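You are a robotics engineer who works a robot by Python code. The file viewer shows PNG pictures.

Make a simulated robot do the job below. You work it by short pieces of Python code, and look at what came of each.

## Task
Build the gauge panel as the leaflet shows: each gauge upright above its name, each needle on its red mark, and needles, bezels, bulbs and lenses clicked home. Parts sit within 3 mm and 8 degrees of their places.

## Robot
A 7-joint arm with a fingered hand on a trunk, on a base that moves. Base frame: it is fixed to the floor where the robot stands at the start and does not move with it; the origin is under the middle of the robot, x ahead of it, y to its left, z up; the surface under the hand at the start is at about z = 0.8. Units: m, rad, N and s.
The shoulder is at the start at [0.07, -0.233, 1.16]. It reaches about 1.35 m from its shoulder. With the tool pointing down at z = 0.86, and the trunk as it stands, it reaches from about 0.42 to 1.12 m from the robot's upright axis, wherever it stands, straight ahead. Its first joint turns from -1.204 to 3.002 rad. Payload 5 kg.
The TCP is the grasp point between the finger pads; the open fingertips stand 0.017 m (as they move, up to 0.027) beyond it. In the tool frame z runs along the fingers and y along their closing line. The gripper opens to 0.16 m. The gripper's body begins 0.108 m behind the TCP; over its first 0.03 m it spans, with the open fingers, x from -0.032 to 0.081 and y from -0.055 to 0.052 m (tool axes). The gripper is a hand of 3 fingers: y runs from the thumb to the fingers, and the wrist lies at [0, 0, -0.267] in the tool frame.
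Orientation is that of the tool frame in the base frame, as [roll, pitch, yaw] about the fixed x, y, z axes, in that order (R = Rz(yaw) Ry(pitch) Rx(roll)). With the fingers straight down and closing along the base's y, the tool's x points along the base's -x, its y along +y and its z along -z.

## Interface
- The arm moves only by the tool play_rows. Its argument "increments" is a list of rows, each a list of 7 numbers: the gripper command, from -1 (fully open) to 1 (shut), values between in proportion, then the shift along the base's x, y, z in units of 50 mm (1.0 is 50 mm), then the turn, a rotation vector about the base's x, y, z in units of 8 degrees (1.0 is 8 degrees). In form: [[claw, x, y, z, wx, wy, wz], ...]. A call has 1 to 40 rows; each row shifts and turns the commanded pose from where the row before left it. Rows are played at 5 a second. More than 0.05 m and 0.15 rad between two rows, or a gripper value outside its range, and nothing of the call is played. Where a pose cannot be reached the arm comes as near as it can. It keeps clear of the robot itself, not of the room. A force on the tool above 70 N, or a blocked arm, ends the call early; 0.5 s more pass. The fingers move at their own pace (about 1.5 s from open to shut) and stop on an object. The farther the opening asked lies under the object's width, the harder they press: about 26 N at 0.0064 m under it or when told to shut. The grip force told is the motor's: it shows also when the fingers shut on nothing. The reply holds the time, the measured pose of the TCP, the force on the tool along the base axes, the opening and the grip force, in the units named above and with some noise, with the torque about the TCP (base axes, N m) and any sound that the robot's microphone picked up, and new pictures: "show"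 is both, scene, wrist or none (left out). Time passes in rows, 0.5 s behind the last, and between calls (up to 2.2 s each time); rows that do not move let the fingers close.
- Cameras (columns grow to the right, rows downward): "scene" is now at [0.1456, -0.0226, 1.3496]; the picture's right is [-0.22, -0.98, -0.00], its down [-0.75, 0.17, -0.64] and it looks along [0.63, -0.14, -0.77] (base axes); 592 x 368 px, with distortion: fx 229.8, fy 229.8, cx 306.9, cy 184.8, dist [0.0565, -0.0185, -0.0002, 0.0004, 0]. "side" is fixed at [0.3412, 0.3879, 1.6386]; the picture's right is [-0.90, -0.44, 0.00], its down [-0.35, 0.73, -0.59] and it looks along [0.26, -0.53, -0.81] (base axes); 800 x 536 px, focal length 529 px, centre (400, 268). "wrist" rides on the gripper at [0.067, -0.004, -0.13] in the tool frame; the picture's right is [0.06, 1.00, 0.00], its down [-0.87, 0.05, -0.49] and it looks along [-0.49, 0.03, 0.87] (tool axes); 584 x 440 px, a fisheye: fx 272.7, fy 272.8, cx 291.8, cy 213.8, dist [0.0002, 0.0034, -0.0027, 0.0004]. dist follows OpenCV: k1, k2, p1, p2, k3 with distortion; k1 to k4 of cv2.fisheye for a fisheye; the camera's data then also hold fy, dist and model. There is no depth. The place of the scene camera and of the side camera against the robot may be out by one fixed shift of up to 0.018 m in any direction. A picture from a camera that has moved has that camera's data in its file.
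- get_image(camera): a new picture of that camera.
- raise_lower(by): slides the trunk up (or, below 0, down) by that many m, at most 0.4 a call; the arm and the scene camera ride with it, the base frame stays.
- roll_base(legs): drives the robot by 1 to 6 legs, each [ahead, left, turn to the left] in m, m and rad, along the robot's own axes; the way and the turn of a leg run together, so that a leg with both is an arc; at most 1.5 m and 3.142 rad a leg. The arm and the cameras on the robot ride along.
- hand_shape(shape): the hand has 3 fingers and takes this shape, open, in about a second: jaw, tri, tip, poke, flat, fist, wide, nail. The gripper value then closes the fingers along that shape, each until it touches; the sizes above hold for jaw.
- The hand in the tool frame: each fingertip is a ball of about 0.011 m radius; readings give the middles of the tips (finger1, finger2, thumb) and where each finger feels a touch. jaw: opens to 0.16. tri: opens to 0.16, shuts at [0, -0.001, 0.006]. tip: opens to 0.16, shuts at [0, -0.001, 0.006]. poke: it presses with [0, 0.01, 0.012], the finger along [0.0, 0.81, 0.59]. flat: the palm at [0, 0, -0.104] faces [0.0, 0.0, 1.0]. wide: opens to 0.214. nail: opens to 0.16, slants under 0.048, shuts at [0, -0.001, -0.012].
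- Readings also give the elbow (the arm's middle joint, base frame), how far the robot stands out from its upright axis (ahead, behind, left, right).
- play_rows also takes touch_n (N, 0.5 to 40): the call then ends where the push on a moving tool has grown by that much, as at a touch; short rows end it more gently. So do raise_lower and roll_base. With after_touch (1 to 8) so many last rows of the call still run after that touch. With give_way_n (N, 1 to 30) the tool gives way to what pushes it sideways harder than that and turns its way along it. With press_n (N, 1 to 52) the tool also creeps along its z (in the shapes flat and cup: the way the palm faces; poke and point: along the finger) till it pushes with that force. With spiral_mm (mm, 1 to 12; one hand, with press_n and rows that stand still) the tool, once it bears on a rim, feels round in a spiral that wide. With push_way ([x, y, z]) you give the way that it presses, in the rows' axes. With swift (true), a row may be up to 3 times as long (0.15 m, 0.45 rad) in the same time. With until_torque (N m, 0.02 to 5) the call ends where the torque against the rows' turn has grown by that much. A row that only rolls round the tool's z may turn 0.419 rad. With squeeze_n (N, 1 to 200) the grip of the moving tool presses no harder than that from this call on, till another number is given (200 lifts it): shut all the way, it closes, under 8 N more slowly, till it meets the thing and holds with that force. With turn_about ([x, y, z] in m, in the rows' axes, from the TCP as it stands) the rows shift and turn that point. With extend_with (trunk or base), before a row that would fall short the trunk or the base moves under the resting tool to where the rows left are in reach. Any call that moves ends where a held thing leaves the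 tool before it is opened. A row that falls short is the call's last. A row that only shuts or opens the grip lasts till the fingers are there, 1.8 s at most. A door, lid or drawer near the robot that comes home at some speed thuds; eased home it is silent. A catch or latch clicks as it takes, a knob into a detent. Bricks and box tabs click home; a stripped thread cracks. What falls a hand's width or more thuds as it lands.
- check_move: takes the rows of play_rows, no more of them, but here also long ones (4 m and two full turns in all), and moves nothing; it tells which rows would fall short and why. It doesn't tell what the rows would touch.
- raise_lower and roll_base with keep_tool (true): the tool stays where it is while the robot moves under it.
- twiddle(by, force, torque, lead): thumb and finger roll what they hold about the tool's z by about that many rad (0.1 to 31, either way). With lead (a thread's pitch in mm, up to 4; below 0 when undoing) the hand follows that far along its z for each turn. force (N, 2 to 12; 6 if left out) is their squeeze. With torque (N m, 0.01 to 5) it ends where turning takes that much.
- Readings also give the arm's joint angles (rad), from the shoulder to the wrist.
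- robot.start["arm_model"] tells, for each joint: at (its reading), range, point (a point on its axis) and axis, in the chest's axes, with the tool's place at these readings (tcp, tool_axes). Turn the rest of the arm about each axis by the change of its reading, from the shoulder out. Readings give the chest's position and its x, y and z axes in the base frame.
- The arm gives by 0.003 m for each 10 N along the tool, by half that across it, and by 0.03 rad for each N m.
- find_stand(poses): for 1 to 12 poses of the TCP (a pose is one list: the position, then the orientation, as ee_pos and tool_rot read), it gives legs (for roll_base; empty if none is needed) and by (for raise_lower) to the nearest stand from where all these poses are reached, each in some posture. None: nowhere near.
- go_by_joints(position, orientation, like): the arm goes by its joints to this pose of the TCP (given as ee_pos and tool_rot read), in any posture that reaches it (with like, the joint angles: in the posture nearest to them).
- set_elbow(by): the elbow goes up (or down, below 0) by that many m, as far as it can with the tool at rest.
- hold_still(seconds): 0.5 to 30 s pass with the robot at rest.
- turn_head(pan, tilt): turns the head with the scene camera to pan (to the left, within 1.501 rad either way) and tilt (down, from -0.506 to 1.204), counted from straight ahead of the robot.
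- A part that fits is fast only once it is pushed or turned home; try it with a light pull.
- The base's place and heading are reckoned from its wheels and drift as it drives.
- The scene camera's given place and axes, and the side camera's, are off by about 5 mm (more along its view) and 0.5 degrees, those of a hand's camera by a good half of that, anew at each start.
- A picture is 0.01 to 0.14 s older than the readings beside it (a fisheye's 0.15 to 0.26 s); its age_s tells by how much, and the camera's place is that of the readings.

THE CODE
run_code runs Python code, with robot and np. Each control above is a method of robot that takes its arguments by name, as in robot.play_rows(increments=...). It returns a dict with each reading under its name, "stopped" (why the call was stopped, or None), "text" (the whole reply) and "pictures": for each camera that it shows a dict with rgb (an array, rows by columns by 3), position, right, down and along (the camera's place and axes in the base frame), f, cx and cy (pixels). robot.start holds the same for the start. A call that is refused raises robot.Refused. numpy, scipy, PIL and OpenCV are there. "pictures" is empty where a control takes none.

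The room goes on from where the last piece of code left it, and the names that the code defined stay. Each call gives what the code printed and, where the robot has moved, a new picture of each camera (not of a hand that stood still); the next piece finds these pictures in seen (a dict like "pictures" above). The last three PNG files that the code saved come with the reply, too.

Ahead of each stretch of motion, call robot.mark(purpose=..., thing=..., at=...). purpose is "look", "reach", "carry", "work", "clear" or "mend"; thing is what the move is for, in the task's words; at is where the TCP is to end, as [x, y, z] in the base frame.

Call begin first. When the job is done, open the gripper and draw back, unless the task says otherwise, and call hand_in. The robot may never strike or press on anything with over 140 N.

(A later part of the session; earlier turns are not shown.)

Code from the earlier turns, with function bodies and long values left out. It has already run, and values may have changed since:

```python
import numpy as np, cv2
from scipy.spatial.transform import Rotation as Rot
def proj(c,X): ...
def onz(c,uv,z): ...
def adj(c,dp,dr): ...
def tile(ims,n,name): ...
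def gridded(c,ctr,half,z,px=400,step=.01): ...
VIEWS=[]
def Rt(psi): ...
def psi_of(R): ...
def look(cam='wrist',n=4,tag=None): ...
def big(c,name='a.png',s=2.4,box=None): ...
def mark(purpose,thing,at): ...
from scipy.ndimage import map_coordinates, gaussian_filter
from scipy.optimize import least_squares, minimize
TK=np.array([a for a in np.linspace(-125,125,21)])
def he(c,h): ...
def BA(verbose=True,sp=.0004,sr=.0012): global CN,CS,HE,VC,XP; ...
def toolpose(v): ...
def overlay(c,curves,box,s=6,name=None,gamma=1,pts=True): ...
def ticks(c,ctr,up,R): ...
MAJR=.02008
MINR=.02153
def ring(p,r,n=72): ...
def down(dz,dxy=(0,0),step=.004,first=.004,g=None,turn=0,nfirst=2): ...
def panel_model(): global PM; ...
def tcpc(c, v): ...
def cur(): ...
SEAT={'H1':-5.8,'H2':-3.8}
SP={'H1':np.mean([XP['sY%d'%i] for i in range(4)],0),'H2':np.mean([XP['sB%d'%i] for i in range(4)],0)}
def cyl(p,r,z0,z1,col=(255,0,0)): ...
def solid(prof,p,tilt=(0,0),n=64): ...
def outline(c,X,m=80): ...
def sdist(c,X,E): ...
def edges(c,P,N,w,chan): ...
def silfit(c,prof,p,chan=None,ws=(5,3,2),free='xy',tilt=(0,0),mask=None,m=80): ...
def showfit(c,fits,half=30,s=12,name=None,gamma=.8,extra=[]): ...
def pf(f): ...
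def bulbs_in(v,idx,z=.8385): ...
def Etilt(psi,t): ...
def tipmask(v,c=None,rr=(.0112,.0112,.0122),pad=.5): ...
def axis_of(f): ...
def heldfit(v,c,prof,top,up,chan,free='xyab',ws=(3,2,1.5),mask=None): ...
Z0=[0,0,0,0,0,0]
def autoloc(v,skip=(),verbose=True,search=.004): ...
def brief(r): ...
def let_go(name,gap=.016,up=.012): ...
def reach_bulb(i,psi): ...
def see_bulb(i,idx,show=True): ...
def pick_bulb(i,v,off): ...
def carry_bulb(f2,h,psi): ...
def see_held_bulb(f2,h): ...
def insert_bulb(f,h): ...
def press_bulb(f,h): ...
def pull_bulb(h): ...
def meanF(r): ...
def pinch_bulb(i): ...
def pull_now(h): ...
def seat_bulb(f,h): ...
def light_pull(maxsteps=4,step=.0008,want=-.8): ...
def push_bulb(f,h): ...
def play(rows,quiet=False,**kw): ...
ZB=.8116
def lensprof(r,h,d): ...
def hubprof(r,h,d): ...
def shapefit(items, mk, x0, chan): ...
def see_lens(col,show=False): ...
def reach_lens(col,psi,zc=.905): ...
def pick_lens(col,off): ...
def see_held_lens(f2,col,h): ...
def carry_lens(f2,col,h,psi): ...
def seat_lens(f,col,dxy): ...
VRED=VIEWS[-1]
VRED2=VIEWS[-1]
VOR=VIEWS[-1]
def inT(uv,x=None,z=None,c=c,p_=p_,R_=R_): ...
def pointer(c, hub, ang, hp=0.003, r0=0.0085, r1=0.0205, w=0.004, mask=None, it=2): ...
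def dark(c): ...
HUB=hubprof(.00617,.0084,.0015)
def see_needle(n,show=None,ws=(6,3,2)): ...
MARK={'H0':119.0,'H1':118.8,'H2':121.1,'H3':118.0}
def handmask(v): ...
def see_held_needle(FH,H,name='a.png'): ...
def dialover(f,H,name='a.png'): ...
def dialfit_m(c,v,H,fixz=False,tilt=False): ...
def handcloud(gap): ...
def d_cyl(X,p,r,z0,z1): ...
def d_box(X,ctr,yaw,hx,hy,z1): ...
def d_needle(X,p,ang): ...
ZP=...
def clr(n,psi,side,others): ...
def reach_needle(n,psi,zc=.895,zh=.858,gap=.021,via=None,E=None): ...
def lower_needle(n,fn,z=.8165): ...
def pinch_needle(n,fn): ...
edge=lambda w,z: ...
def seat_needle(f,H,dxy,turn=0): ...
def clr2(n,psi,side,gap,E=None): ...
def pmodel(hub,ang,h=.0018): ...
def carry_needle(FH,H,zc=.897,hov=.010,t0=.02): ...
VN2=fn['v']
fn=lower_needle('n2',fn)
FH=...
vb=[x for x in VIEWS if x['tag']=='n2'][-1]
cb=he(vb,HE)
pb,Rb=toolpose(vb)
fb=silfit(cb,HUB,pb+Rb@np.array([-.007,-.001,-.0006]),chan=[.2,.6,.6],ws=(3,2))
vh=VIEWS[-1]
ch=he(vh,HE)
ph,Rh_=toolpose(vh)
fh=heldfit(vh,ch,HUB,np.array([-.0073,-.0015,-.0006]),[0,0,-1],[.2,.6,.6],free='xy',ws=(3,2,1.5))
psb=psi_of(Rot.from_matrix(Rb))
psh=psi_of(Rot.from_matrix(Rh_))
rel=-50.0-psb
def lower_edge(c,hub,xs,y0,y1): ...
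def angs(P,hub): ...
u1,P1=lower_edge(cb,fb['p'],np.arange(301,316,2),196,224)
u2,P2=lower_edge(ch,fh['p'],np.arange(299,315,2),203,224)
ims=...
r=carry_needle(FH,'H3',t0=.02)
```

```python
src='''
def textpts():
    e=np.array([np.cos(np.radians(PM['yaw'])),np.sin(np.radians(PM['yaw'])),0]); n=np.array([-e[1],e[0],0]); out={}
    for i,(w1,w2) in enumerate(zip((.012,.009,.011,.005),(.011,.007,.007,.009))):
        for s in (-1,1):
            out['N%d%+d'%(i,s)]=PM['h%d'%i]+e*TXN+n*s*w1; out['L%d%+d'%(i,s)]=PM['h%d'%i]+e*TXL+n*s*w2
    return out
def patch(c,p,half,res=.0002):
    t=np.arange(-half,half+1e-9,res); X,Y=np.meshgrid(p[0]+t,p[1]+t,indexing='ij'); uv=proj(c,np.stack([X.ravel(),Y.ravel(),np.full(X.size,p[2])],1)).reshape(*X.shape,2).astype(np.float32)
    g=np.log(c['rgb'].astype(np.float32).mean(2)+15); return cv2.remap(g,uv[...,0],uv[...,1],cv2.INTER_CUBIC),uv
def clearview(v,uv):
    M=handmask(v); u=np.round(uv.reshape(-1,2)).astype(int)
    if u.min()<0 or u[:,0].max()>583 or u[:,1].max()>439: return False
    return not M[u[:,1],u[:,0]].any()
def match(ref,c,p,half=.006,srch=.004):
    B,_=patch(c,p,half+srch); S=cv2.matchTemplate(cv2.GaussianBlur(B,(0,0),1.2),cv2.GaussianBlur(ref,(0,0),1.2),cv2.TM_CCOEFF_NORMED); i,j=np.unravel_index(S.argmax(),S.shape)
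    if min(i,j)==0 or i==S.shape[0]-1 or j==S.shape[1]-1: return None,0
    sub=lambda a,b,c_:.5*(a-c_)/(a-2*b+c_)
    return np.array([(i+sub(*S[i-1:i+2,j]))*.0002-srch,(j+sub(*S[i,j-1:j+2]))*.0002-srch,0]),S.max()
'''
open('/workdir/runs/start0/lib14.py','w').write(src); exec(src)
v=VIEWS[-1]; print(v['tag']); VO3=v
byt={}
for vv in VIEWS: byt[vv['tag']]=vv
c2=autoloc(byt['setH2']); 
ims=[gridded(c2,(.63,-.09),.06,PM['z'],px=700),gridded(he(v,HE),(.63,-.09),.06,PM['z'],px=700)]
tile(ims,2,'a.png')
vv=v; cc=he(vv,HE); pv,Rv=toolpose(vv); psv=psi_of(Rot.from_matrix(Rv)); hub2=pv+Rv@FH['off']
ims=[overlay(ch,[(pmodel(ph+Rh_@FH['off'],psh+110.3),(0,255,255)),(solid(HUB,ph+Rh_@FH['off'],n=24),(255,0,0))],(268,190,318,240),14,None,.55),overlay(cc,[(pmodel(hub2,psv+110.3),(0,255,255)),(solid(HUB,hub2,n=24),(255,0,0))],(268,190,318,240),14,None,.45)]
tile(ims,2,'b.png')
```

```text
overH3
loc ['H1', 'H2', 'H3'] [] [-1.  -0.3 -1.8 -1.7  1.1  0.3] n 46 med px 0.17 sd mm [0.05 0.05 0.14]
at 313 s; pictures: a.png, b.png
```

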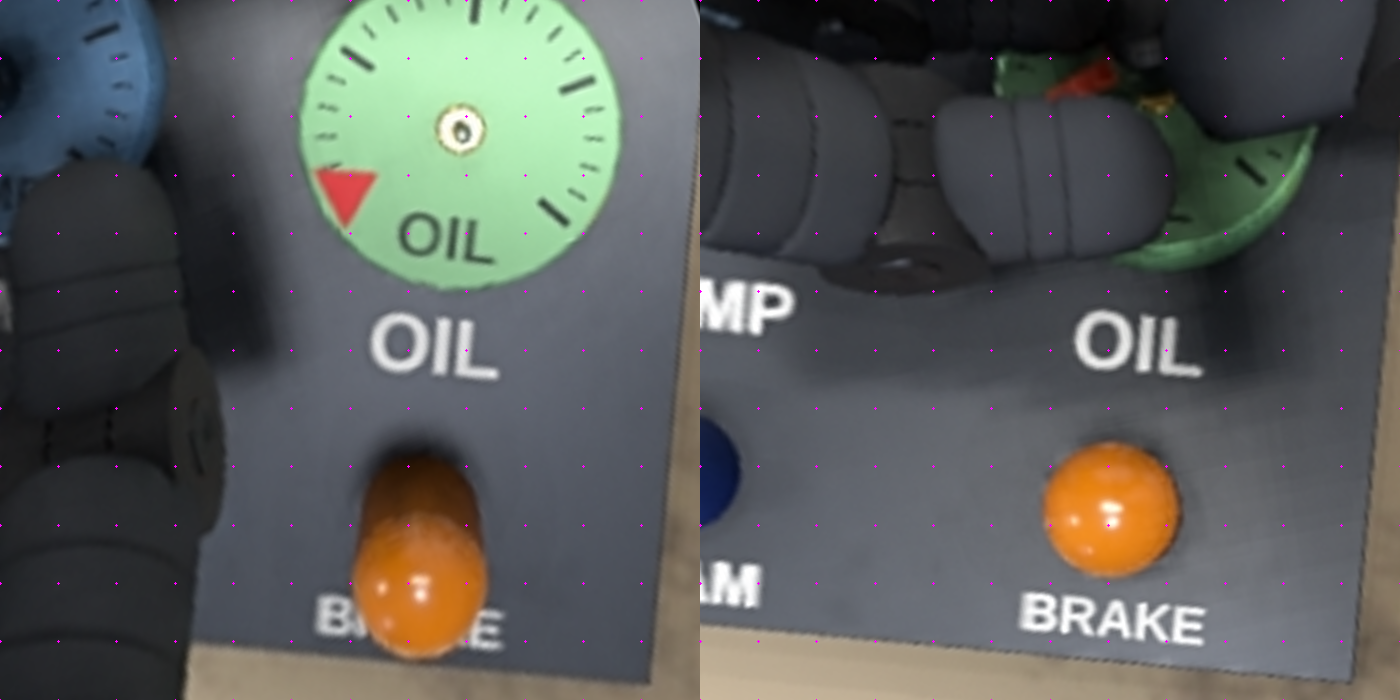

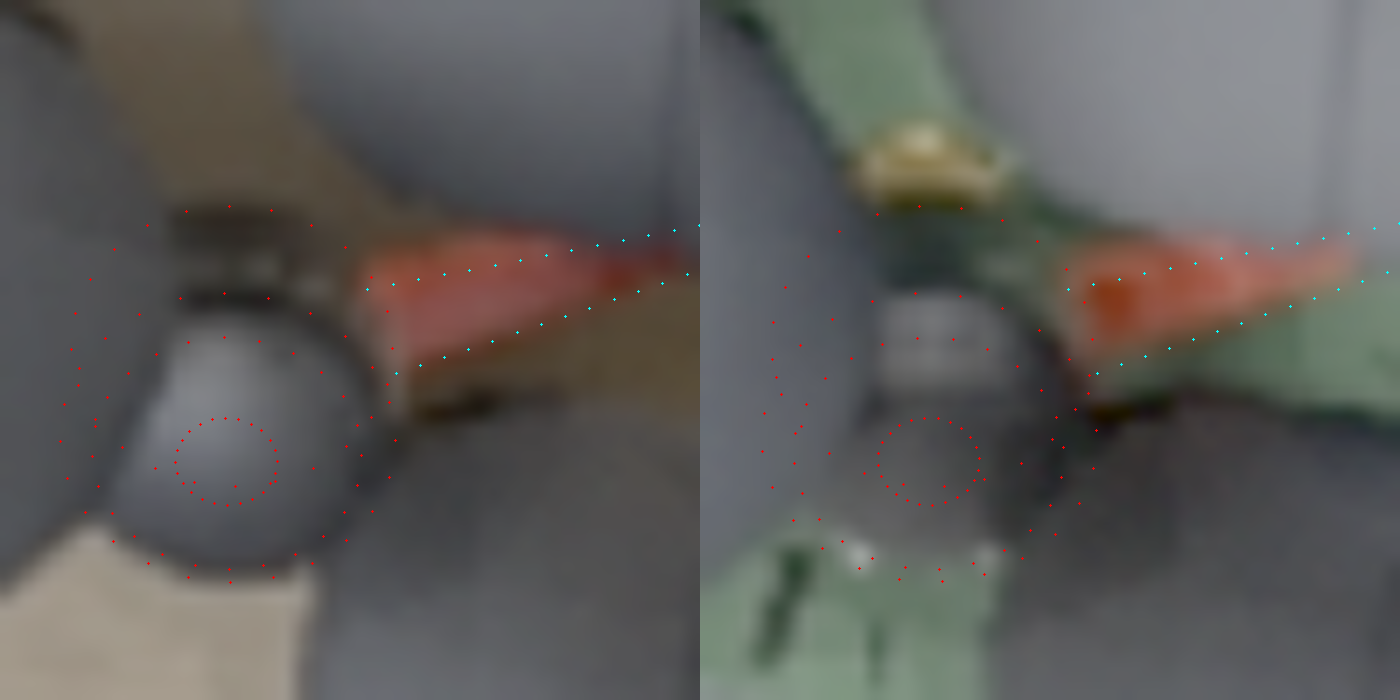

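```python
TXN=.029; TXL=-.0187; TP=textpts(); REF={}
for key,t in (('3','blueset'),('2','greenset'),('1','redset'),('0','overh1')):
    vv=[x for x in VIEWS if x['tag']==t][-1]; c_=autoloc(vv,skip=('H0',) if key!='0' else (),verbose=True)
    for k,p in TP.items():
        if k[1]==key:
            P,uv=patch(c_,p,.006)
            if clearview(vv,uv): REF[k]=P
ims=[np.repeat((np.clip((cv2.resize(REF[k],(183,183))-3.5)/2.2,0,1)*255).astype(np.uint8)[::-1,::-1,None],3,2).copy() for k in REF]
tile(ims,4,'a.png'); print(list(REF))
src='''
def textloc(v,use=None,dials=(),verbose=True):
    c0=he(v,HE); c=c0; q=np.zeros(6); M=handmask(v)
    def vis(X,c):
        uv=np.round(proj(c,X)).astype(int); ok=(uv[:,0]>=0)&(uv[:,0]<584)&(uv[:,1]>=0)&(uv[:,1]<440); uv=np.clip(uv,0,[583,439]); return (ok&~M[uv[:,1],uv[:,0]]).all()
    for it in range(3):
        X=[];U=[];W=[];K=[]
        for k,ref in REF.items():
            if (use and k not in use) or np.linalg.norm(TP[k]-c['position'])>.22 or not clearview(v,patch(c,TP[k],.005)[1]): continue
            d,s=match(ref,c,TP[k],srch=.004 if it==0 else .0016)
            if d is not None and s>.8: X.append(TP[k]);U.append(proj(c,TP[k]+d)[0]);W.append(.2);K.append(k)
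        if it:
            for H in dials:
                for i,p in ticks(c,SP[H],SEAT[H],.0259).items():
                    t=np.radians(SEAT[H]+TK[i]); e=np.array([np.cos(t),np.sin(t),0])
                    if vis(SP[H]+np.outer([.018,.02,.0235],e),c): X.append(SP[H]+e*(MAJR if i%5==0 else MINR));U.append(proj(c,p)[0]);W.append(.3 if i%5==0 else .5);K.append(H+'.%d'%i)
        X=np.array(X);U=np.array(U);W=np.array(W)[:,None]
        s=least_squares(lambda q:np.r_[q[:3]/.0015,q[3:]/.003,((proj(adj(c0,q[:3],q[3:]),X)-U)/W).ravel()],q,loss='soft_l1',x_scale=.001); q=s.x; c=adj(c0,q[:3],q[3:])
    cov=np.linalg.inv(s.jac.T@s.jac); p,_=toolpose(v); l=p-c['position']; J=np.c_[np.eye(3),-np.array([[0,-l[2],l[1]],[l[2],0,-l[0]],[-l[1],l[0],0]])]
    if verbose: print('textloc',K,(q*1000).round(1),'px',np.linalg.norm(proj(c,X)-U,axis=1).round(2),'sd mm',(np.sqrt(np.diag(J@cov@J.T))*1000).round(2))
    return c
'''
open('/workdir/runs/start0/lib14.py','a').write(src); exec(src)
c=textloc(VO3,dials=('H3',))
f0=heldfit(VO3,c,HUB,FH['off'],[0,0,-1],[.2,.6,.2],free='xy',ws=(3,2,1.5)); f1=heldfit(VO3,c,HUB,FH['off'],[0,0,-1],[.2,.6,.2],ws=(3,2,1.5))
print(f0['p']-SP['H3'],f1['p']-SP['H3'],tcpc(c,VO3)[0]-cur())
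f0.update(d=f0['p']-SP['H3'],c=c,v=VO3); f=f0; dialover(f,'H3','b.png'); showfit(c,[f0,f1],32,11,'c.png',.5)
```

```text
loc ['H1', 'H2', 'H3'] [] [-1.3  0.6 -1.5  5.9  0.5  2.6] n 37 med px 0.28 sd mm [0.1  0.13 0.27]
loc ['H1', 'H2'] [] [ 0.4 -1.1 -0.5 -1.1  0.2  6.4] n 31 med px 0.19 sd mm [0.17 0.17 0.34]
loc ['H1'] [] [ 0.4 -0.4 -2.  -0.2 -0.   1.3] n 10 med px 0.14 sd mm [0.47 0.25 1.15]
loc ['H1', 'H2', 'H0'] [] [-0.9  0.8  1.3 -2.1  0.7  2.1] n 36 med px 0.24 sd mm [0.13 0.14 0.29]
['N3-1', 'L3-1', 'N3+1', 'L3+1', 'N2-1', 'L2-1', 'N2+1', 'L2+1', 'N1-1', 'L1-1', 'N1+1', 'L1+1', 'N0+1', 'L0+1']
textloc ['N3-1', 'L3-1', 'N3+1', 'L3+1', 'N2-1', 'L2-1', 'N2+1', 'L2+1', 'H3.0'] [ 0.1  0.7 -0.4 -1.6  0.8  0.6] px [0.2  0.1  0.32 0.14 0.55 0.84 0.31 0.73 0.28] sd mm [0.1  0.1  0.29]
top in tool [-0.0064 -0.0024 -0.0006] lean in tool [0. 0.] lean in base [ 0.2 -0.4] med 0.35 n 40
top in tool [-0.0059 -0.0026 -0.0006] lean in tool [-9.3  8.6] lean in base [8.3 9.4] med 0.29 n 42
[-0.0003 -0.0004  0.0095] [-0.0007 -0.0008  0.0095] [ 0.0006 -0.0003  0.    ]
at 313 s; pictures: a.png, b.png, c.png
```

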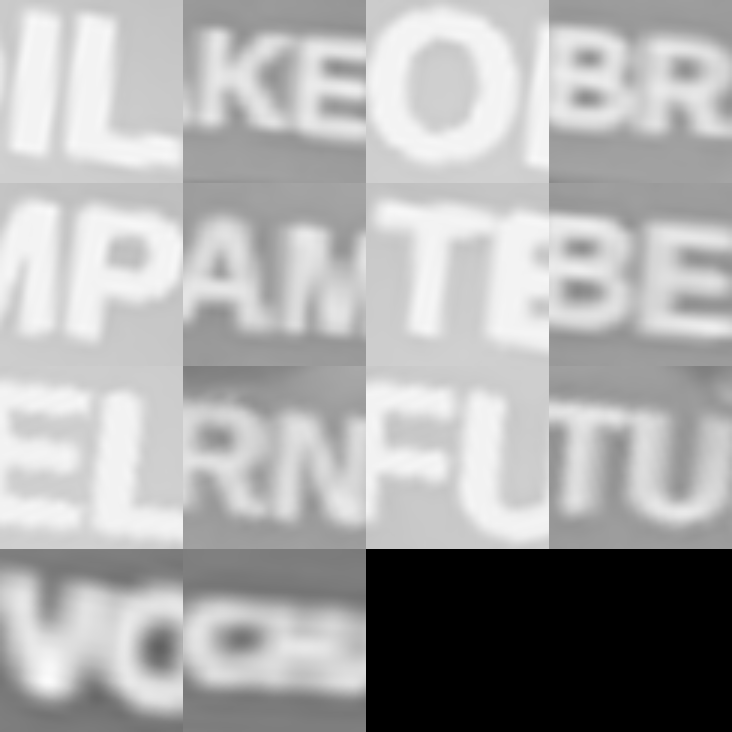

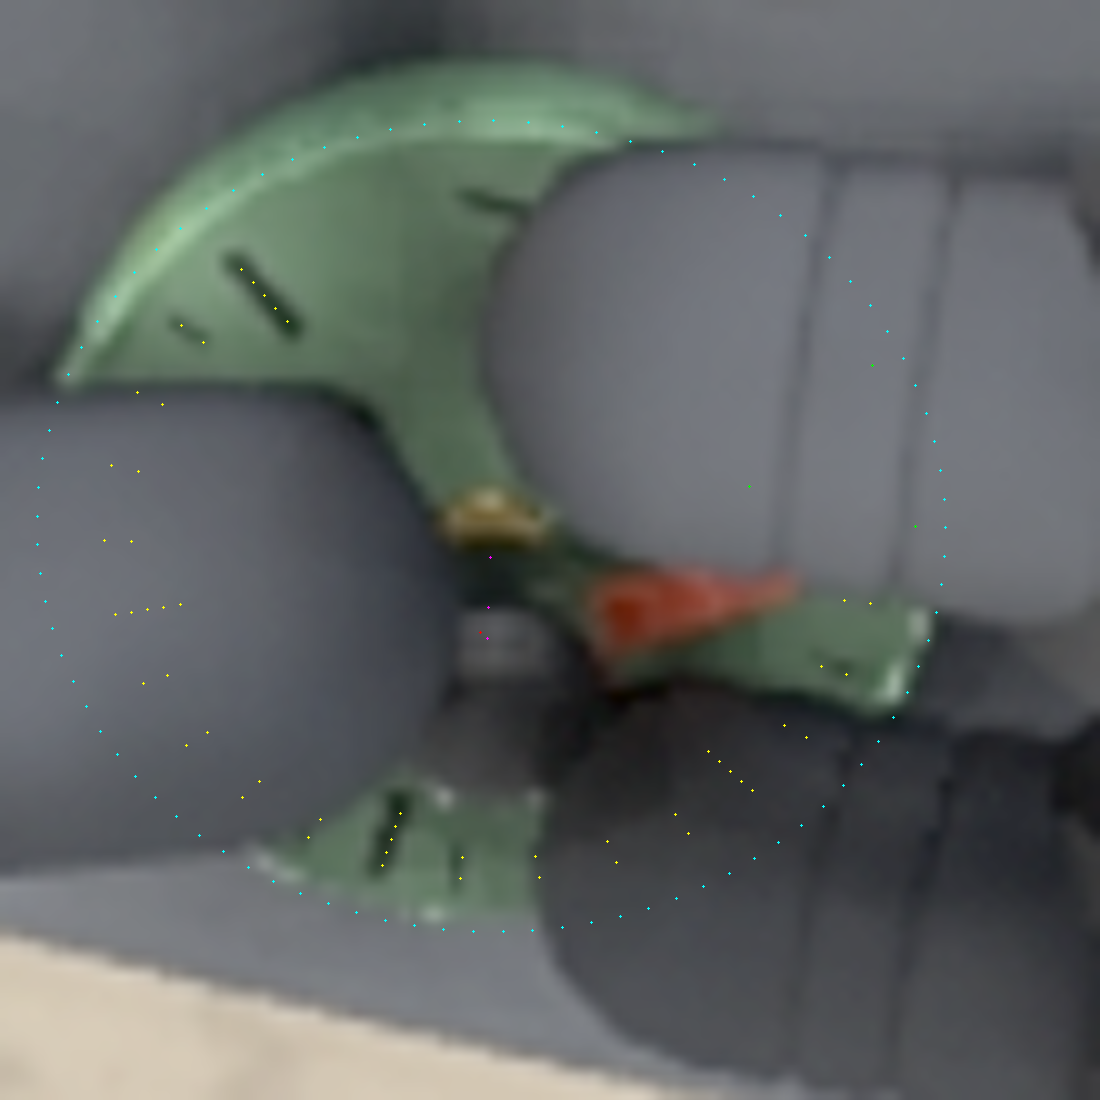

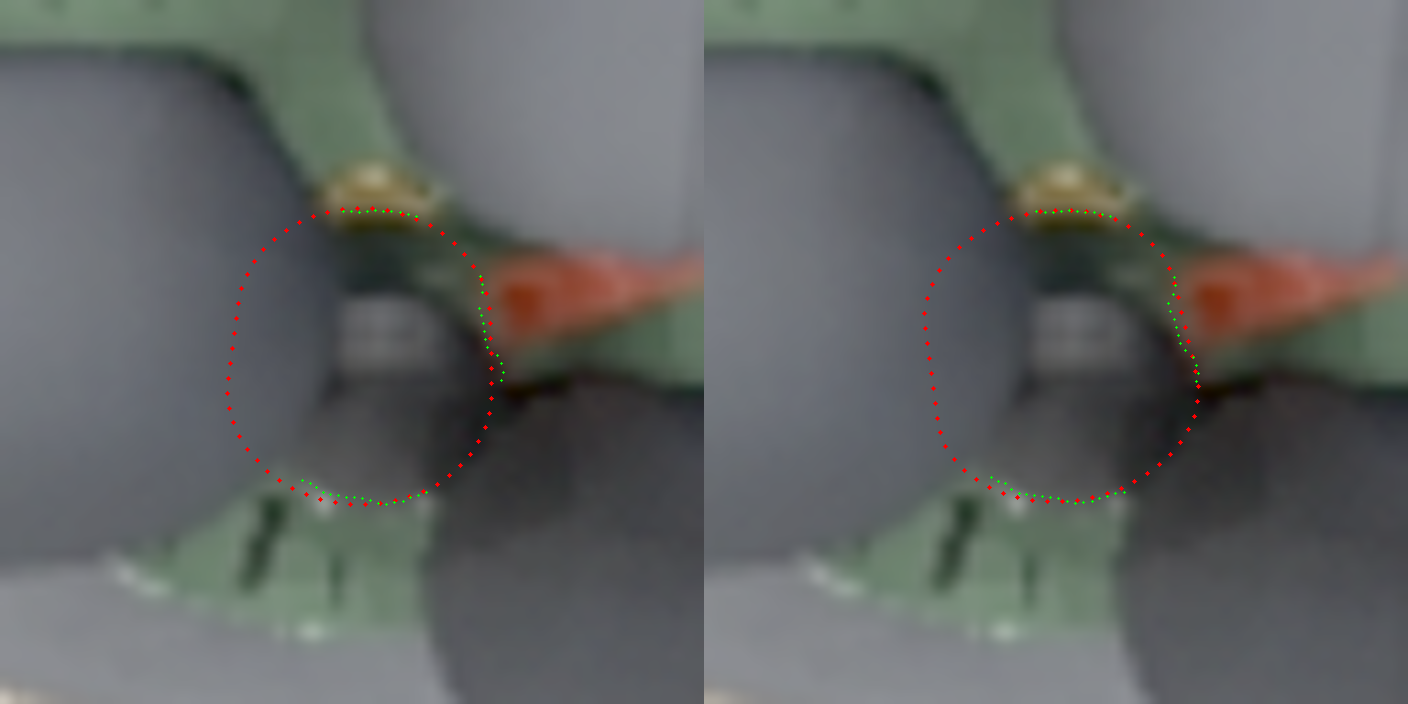

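```python
mark('work','needle',cur()-[0,0,.0075])
r=play(down(.0096,step=.0012)+[[1,*Z0]]*2,touch_n=4)
if 'snap' in r['text'] and 'pop' not in r['text']:
    ok=light_pull(want=-.6); print('holds',ok)
    if ok: let_go('needle',gap=.022,up=.014)
v=look(n=6,tag='setH3'); c=textloc(v,dials=('H3',)); overlay(c,[(ring(SP['H3'],.0259,90),(0,255,255))],(225,140,355,270),8,'a.png',.7)
```

```text
t 314.7 pos [0.6598, -0.1078, 0.8643] psi 7.8 tilt [-0.4  0. ] F [-0.4, -0.8, 1.9] gap 0.0017 grip 4.9 fingertips: [[0.0152, 0.0075, -0.0122], [-0.0152, 0.0118, -0.0103], [0.0005, -0.0151, -0.0128]] | touch: [-, [-0.0086, 0.0044, -0.0037], [-0.0051, -0.0071, -0.0065]] | heard: snap | stopped in row 8: the force on the tool changed by as much as was asked; the commanded pose now lies on the ro
pull 0 [ 0.17  0.47 -0.84] 0.865 5.2 []
holds True
textloc ['N3-1', 'L3-1', 'N3+1', 'L3+1', 'L2-1', 'L2+1', 'H3.0', 'H3.1', 'H3.10', 'H3.11', 'H3.12', 'H3.13', 'H3.14'] [-0.6  1.1 -2.8 -0.9 -1.   4.8] px [0.12 0.18 0.16 0.22 0.51 0.3  0.19 1.54 0.05 0.4  0.26 0.49 1.34] sd mm [0.11 0.09 0.21]
at 318 s; pictures: scene, wrist, side, a.png
```

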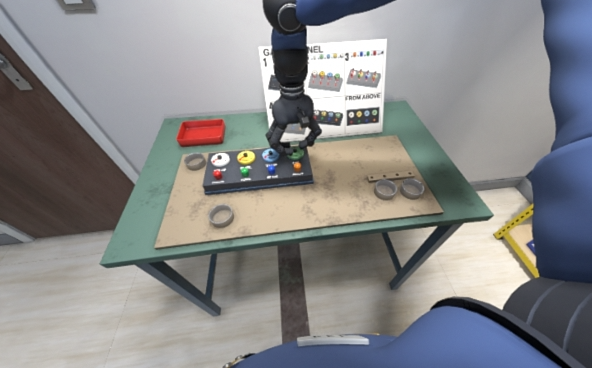

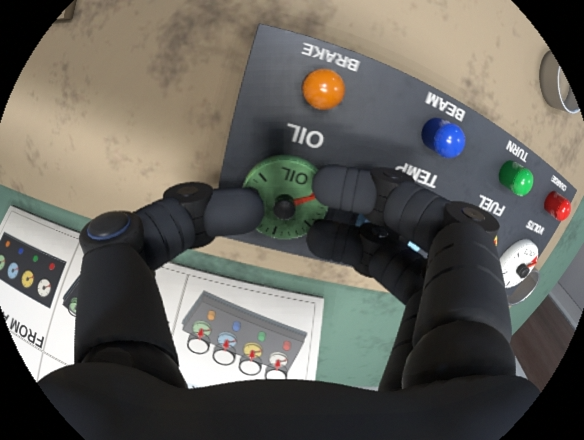

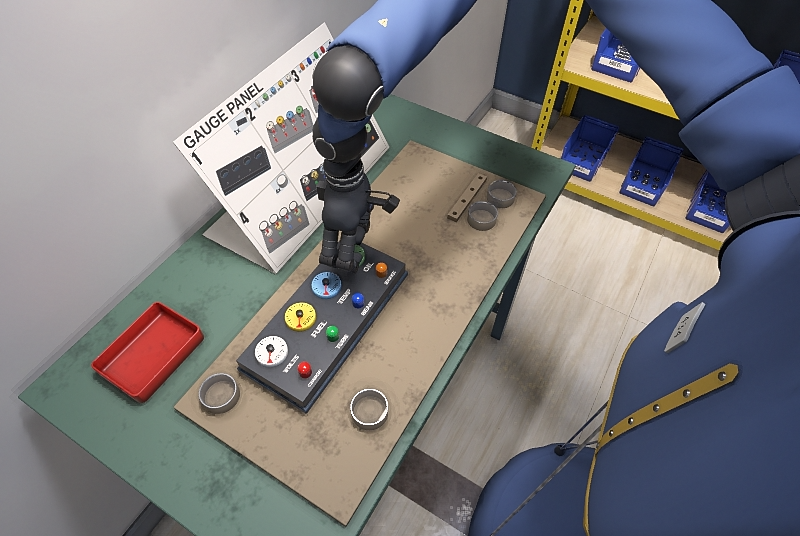

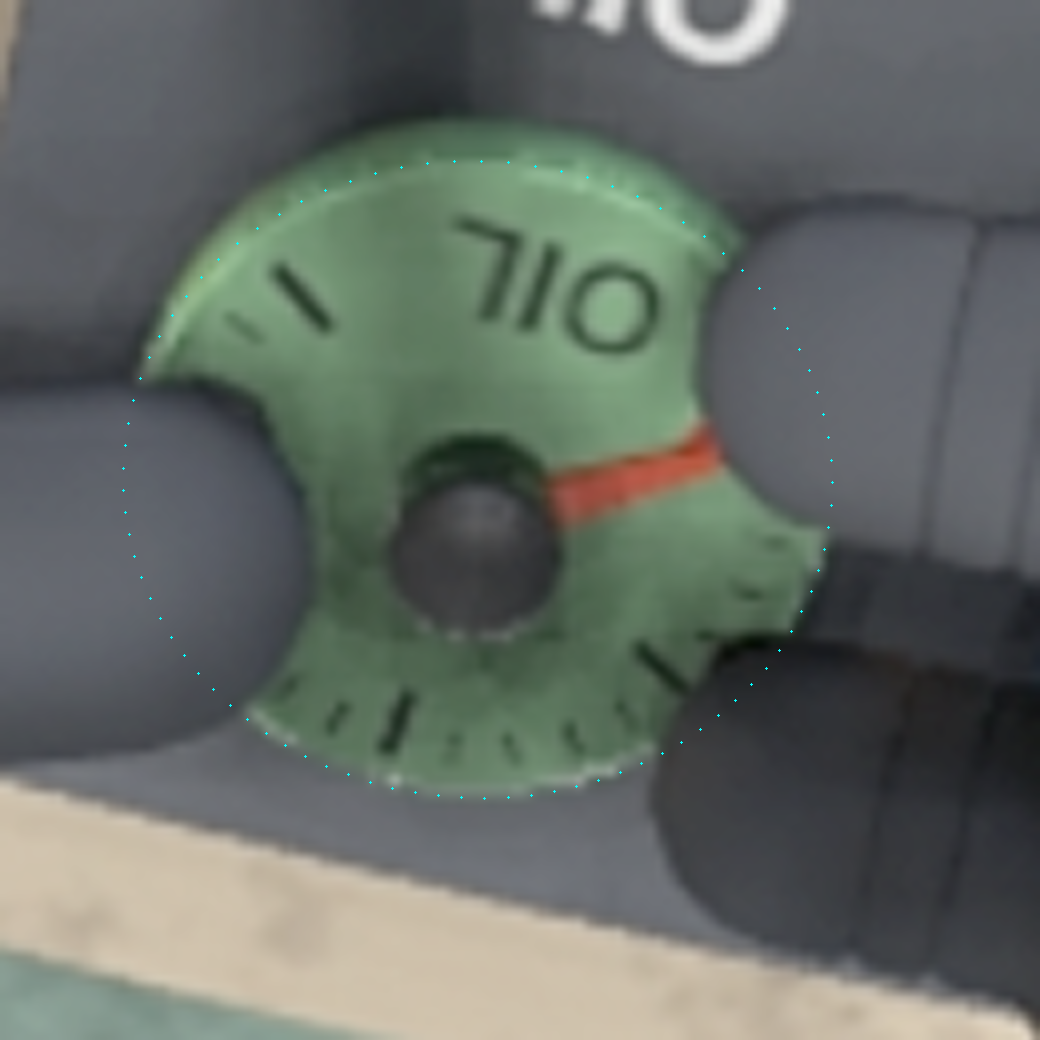

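```python
byt={}
for vv in VIEWS: byt[vv['tag']]=vv
for H,t in (('H0','setH0'),('H1','setH1'),('H2','setH2'),('H3','setH3')):
    vv=byt[t]; cc=textloc(vv,dials=('H3',),verbose=False) if H=='H3' else autoloc(vv,verbose=False)
    fs=silfit(cc,HUB,SP[H]+[0,0,.001],chan=[.33,.33,.33],ws=(3,2))
    pt=pointer(cc,SP[H]+[0,0,.001],MARK[H],.0018,r0=.0105 if H!='H3' else .008,r1=.0145,w=.003,it=1)
    print(H,'hub',(fs['p']-SP[H]).round(4),'pointer',pt['angc'],'mark',MARK[H])
# bezel model
BEZ=[(.0295,0),(.0295,.022)]
cand=[('z0',VRED),('z0',VRED2),('z1',VRED),('z1',VRED2),('z1',VOR),('z2',VN2),('z3',VN2),('z3',VIEWS[66]),('z2',VIEWS[66])]
ims=[]
for n,vv in cand:
    cc=he(vv,HE); X=solid(BEZ,ZP[n],n=36); uv=proj(cc,X); u=uv.mean(0).round().astype(int); h=60
    x0=int(np.clip(u[0]-h,0,584-2*h)); y0=int(np.clip(u[1]-h,0,440-2*h))
    ims.append(overlay(cc,[(X,(255,0,0))],(x0,y0,x0+2*h,y0+2*h),4,None,.8))
tile(ims,3,'a.png')
```

```text
H0 hub [-0.0004  0.0004  0.001 ] pointer 117.6 mark 119.0
H1 hub [-0.     0.     0.001] pointer 118.7 mark 118.8
H2 hub [-0.      0.0003  0.001 ] pointer 118.3 mark 121.1
H3 hub [0.0001 0.0001 0.001 ] pointer 117.4 mark 118.0
at 318 s; pictures: a.png
```

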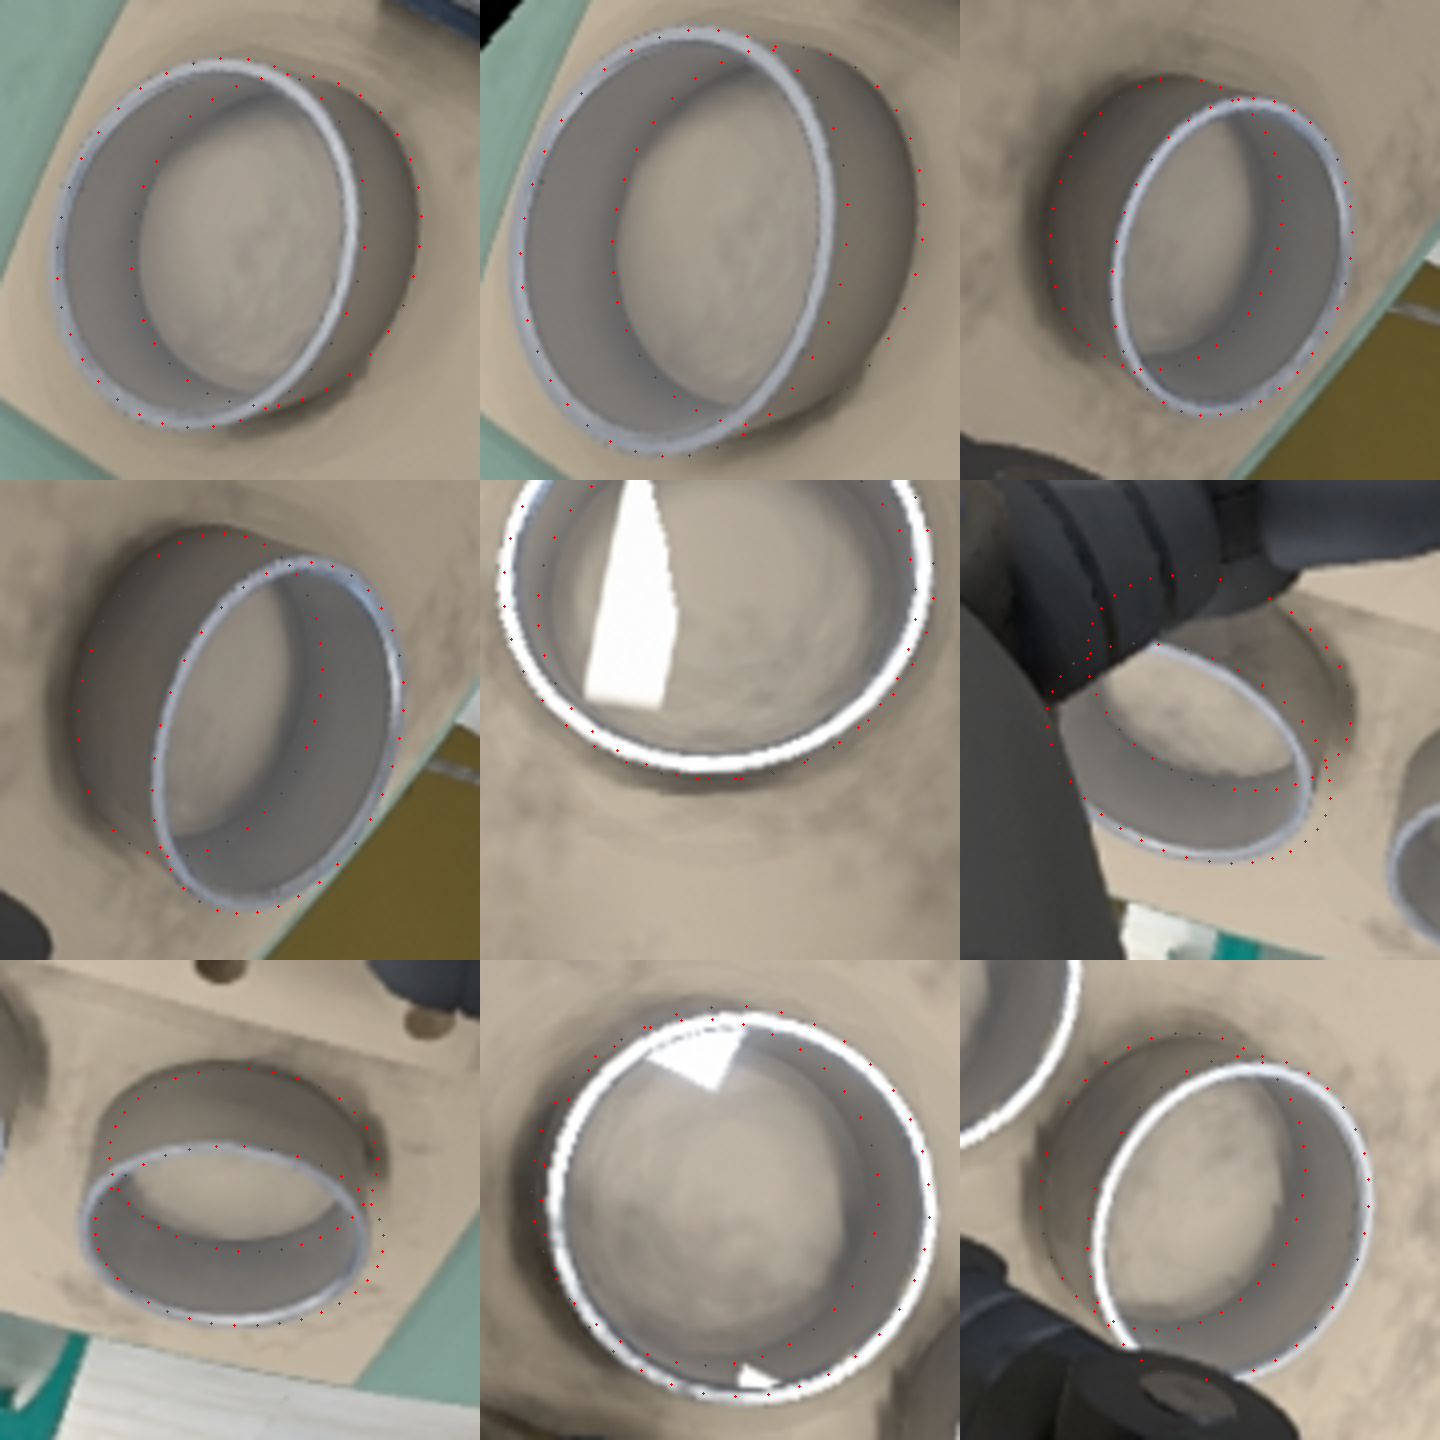

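```python
print([(i,v['tag'],v['r'].get('shape'),v['r'].get('finger_gap')) for i,v in enumerate(VIEWS) if v['cam']=='wrist'][:30])
vs=[v for v in VIEWS[:32] if v['cam']=='wrist']
va=[v for v in vs if .058<v['r']['finger_gap']<.08]; vb_=[v for v in vs if .04<v['r']['finger_gap']<.05]
print(va[-1]['tag'],va[-1]['r']['fingertips'],va[-1]['r']['finger_gap']); print(vb_[-1]['tag'],vb_[-1]['r']['fingertips'])
big(va[-1],'a.png',2); big(vb_[-1],'b.png',2)
```

```text
[(0, 'start', 'jaw', 0.16), (1, 'hoverY', 'jaw', 0.0769), (3, 'atY', 'jaw', 0.0701), (4, 'heldY', 'jaw', 0.0451), (5, 'overH1', 'jaw', 0.045), (7, 'inH1', 'jaw', 0.0439), (8, 'inH1b', 'jaw', 0.0436), (9, 'inH1c', 'jaw', 0.0436), (10, 'afterY', 'jaw', 0.0713), (12, 'hoverB', 'jaw', 0.0715), (13, 'held', 'jaw', 0.0445), (14, 'overH2', 'jaw', 0.044), (15, 'inH2', 'jaw', 0.0439), (16, 'afterB', 'jaw', 0.0698), (17, 'hoverW', 'jaw', 0.0714), (18, 'held', 'jaw', 0.0445), (19, 'overH0', 'jaw', 0.0446), (20, 'inH0', 'jaw', 0.0442), (21, 'afterW', 'jaw', 0.0697), (22, 'hoverG', 'jaw', 0.0707), (23, 'held', 'jaw', 0.0448), (24, 'overH3', 'jaw', 0.0445), (25, 'inH3', 'jaw', 0.0447), (26, 'inH3', 'jaw', 0.0447), (27, 'afterG', 'jaw', 0.0698), (28, 'hoverb0', 'tri', 0.0405), (29, 'hoverb0b', 'tri', 0.0116), (30, 'hoverb0c', 'tip', 0.0295), (32, 'atb0', 'tip', 0.0159), (33, 'heldb0', 'tip', 0.0)]
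afterG [[0.0144, 0.0447, 0.0059], [-0.0146, 0.045, 0.0054], [0.0003, -0.048, 0.0045]] 0.0698
hoverb0 [[0.0149, 0.0262, 0.0053], [-0.0148, 0.027, 0.0055], [0.0002, -0.0367, 0.0045]]
at 318 s; pictures: a.png, b.png
```

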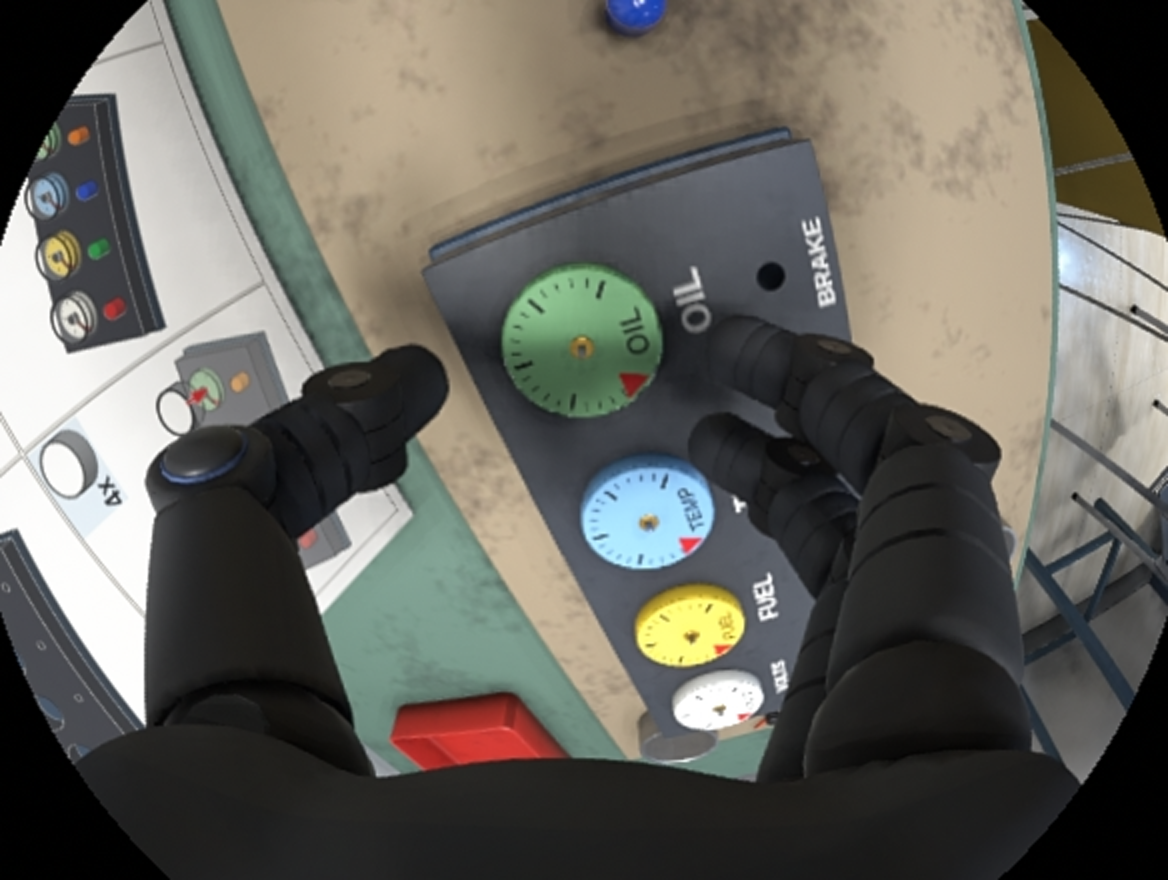

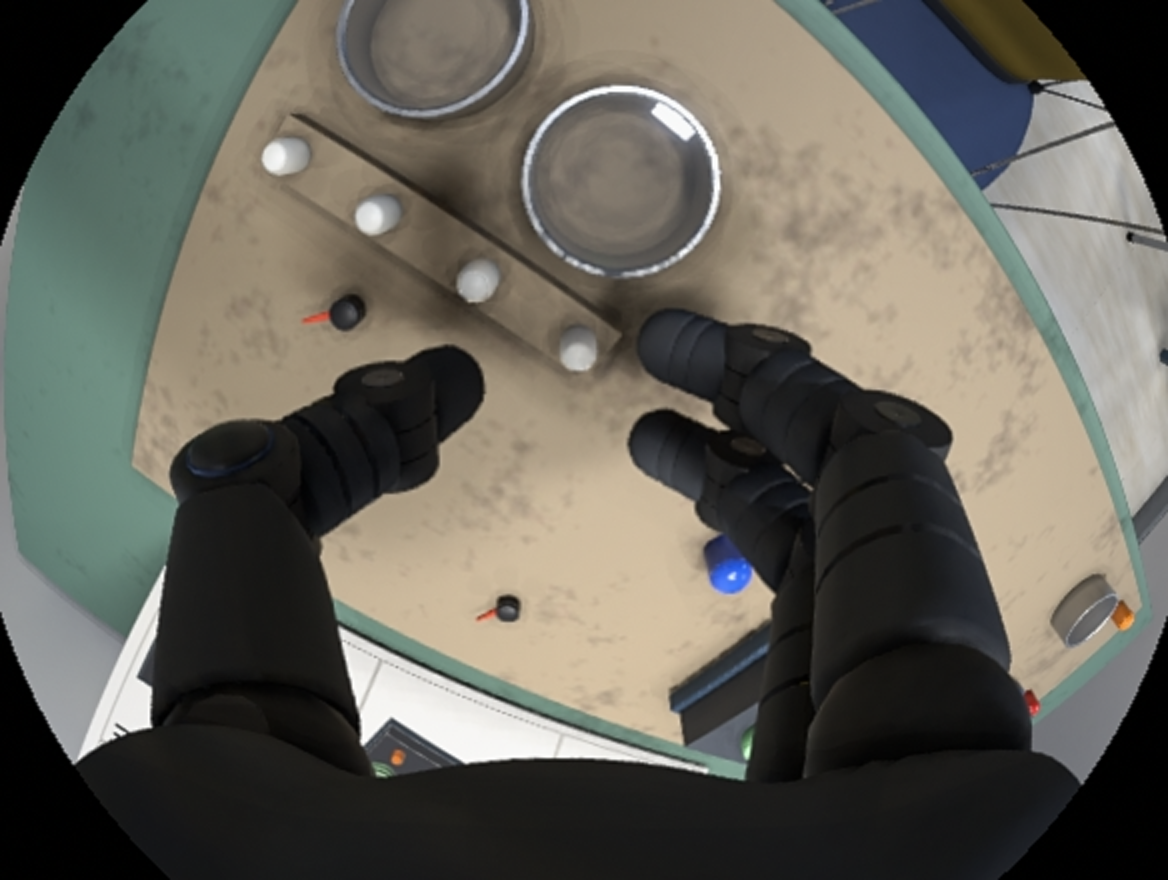

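```python
vv=va[-1]; cc=he(vv,HE); pv,Rv=toolpose(vv)
for nm,uv,x in [('thumb dip',(349,378),.0127),('thumb pip',(205,452),.015),('f1 dip',(835,347),.027),('f1 pip',(948,427),.0275),('f2 dip',(802,456),-.0035)]:
    print(nm,inT(np.array(uv)/2-.25,x=x,c=cc,p_=pv,R_=Rv))
src='''
def jawcloud(gap):
    k=(gap-.0698)/2; P=[]
    u=np.random.RandomState(0).randn(150,3); u/=np.linalg.norm(u,axis=1)[:,None]; t=np.linspace(0,2*np.pi,24)
    JT=[(.048+k,.0045),(JAW[0]+k,JAW[1]),(JAW[2]+k*.6,JAW[3]),(.04,-.11)]; JF=[(.045+k,.0057),(JAW[4]+k,JAW[5]),(JAW[6]+k*.6,JAW[7]),(.04,-.11)]
    for x,s,J,rs in ((0,-1,JT,(.012,.014,.015,.016)),(.015,1,JF,(.011,.0125,.013,.014)),(-.015,1,JF,(.011,.0125,.013,.014))):
        C=np.array([(x,s*y,z) for y,z in J])
        for i in range(3):
            for a in np.linspace(0,1,7): P.append(C[i]*(1-a)+C[i+1]*a+u*(rs[0] if i==0 else rs[i]*.93))
        for i in (1,2):
            for xx in (-1,0,1): P.append(C[i]+np.stack([0*t+xx*rs[i]*.95,rs[i]*np.cos(t),rs[i]*np.sin(t)],1))
        P.append(np.array([(x+xx,s*(J[0][0]+yy),z) for xx in (-.0055,0,.0055) for yy,z in ((.005,.0195),(.009,.015),(.012,.009))]))
    return np.concatenate(P)
'''
open('/workdir/runs/start0/lib14.py','a').write(src); exec(src)
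```

```text
thumb dip [ 12.7 -54.4 -16.9]
thumb pip [ 15.  -69.8 -56.1]
f1 dip [ 27.   59.8 -15.8]
f1 pip [ 27.5  67.1 -54.5]
f2 dip [ -3.5  58.9 -15.3]
at 318 s; pictures: none, as the robot has not moved
```

```python
JAW=(.0545,-.017,.070,-.056,.0595,-.0155,.067,-.0545)
ZP['z0']=np.array([.7405,.2072,ZB]); ZP['z2']=np.array([.492,-.3412,ZB]); ZP['z3']=np.array([.4775,-.4165,ZB])
def d_lens(X,p): 
    z=np.clip(X[:,2],0,p[2]+.0165); a=np.hypot(X[:,0]-p[0],X[:,1]-p[1]); q=np.stack([np.maximum(a-.003,0),X[:,2]-z],1); return np.linalg.norm(q,axis=1)-.0068
JO=jawcloud(.068); JC=jawcloud(.056); BPIN=np.array([0,.0005,0])
print('place at H1 (both neighbours bezelled): psi, open lens/nb, shut lens/nb')
for psi in list(range(-75,-44,5))+list(range(45,126,5))+list(range(225,256,5)):
    o=[]
    for J in (JO,JC):
        X=Rt(psi).apply(J-BPIN)+PM['H1']+[0,0,.022]
        o+=[min(d_lens(X,PM[h]).min() for h in ('h0','h1','h2')),min(d_cyl(X,PM[H],.0295,0,PM['z']+.022).min() for H in ('H0','H2'))]
    print(psi,(np.array(o)*1000).round(0))
JO2=jawcloud(.070)
for n,oth in (('z0',[]),('z2',['z3']),('z3',['z2']),('z3',[]),('z2',[])):
    out=[]
    for psi in range(-75,256,10):
        X=Rt(psi).apply(JO2-BPIN)+ZP[n]+[0,0,.022]
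        d=[d_box(X,(.654,.008),-5.2,.0675,.1565,.8521).min(),d_box(X,(.654,.008),-5.2,.0715,.1605,.826).min(),d_box(X,(.5405,-.381),-5,.0112,.071,ZB+.0115).min()]+[d_cyl(X,ZP[o],.0295,0,ZB+.022).min() for o in oth]
        out.append('%d:%d'%(psi,min(d)*1000))
    print(n,oth,' '.join(out))
```

```text
place at H1 (both neighbours bezelled): psi, open lens/nb, shut lens/nb
-75 [ 6. 18.  8. 17.]
-70 [ 9. 14. 11. 13.]
-65 [14. 10. 14. 10.]
-60 [18.  7. 18.  7.]
-55 [22.  3. 22.  3.]
-50 [27. -1. 26. -0.]
-45 [30. -4. 30. -2.]
45 [9. 3. 9. 4.]
50 [5. 7. 6. 7.]
55 [ 3. 11.  3. 11.]
60 [-0. 15.  3. 14.]
65 [-1. 19.  3. 17.]
70 [-1. 23.  3. 21.]
75 [-0. 27.  4. 25.]
80 [ 2. 31.  6. 28.]
85 [ 3. 34.  6. 31.]
90 [ 2. 30.  6. 27.]
95 [-0. 26.  4. 24.]
100 [-2. 22.  3. 20.]
105 [-1. 18.  3. 17.]
110 [ 1. 14.  3. 13.]
115 [ 3. 10.  4. 10.]
120 [6. 7. 6. 7.]
125 [ 9.  3. 10.  3.]
225 [22.  3. 22.  4.]
230 [17.  7. 18.  7.]
235 [13. 11. 14. 11.]
240 [ 9. 15. 10. 14.]
245 [ 5. 19.  8. 17.]
250 [ 3. 23.  7. 21.]
255 [-0. 27.  5. 25.]
z0 [] -75:13 -65:3 -55:-4 -45:-9 -35:-11 -25:-11 -15:-12 -5:-12 5:-3 15:1 25:9 35:17 45:25 55:32 65:35 75:27 85:20 95:10 105:0 115:-8 125:-12 135:-14 145:-14 155:-12 165:-13 175:-14 185:-14 195:-6 205:-1 215:3 225:11 235:18 245:26 255:33
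z2 ['z3'] -75:-8 -65:-8 -55:-8 -45:-7 -35:-3 -25:-9 -15:-10 -5:-10 5:-9 15:-2 25:4 35:0 45:-4 55:-8 65:-8 75:-8 85:-8 95:-8 105:-8 115:-8 125:-4 135:-6 145:-9 155:-9 165:-9 175:-9 185:-9 195:-9 205:-5 215:-7 225:-8 235:-8 245:-8 255:-8
z3 ['z2'] -75:-5 -65:-4 -55:-4 -45:-6 -35:-9 -25:-9 -15:-9 -5:-9 5:-9 15:-9 25:-5 35:0 45:1 55:-4 65:-4 75:-5 85:-5 95:-5 105:-4 115:-4 125:0 135:3 145:-3 155:-9 165:-10 175:-10 185:-9 195:-2 205:3 215:-1 225:-4 235:-4 245:-5 255:-4
z3 [] -75:-5 -65:-4 -55:-4 -45:-1 -35:2 -25:8 -15:15 -5:22 5:30 15:24 25:15 35:8 45:1 55:-4 65:-4 75:-5 85:-5 95:-5 105:-4 115:-4 125:0 135:5 145:13 155:20 165:28 175:25 185:17 195:10 205:3 215:-1 225:-4 235:-4 245:-5 255:-4
z2 [] -75:-8 -65:-8 -55:-8 -45:-7 -35:-2 -25:1 -15:8 -5:16 5:20 15:13 25:5 35:0 45:-4 55:-8 65:-8 75:-8 85:-8 95:-8 105:-8 115:-8 125:-4 135:0 145:6 155:15 165:23 175:15 185:7 195:1 205:-3 215:-7 225:-8 235:-8 245:-8 255:-8
at 318 s; pictures: none, as the robot has not moved
```

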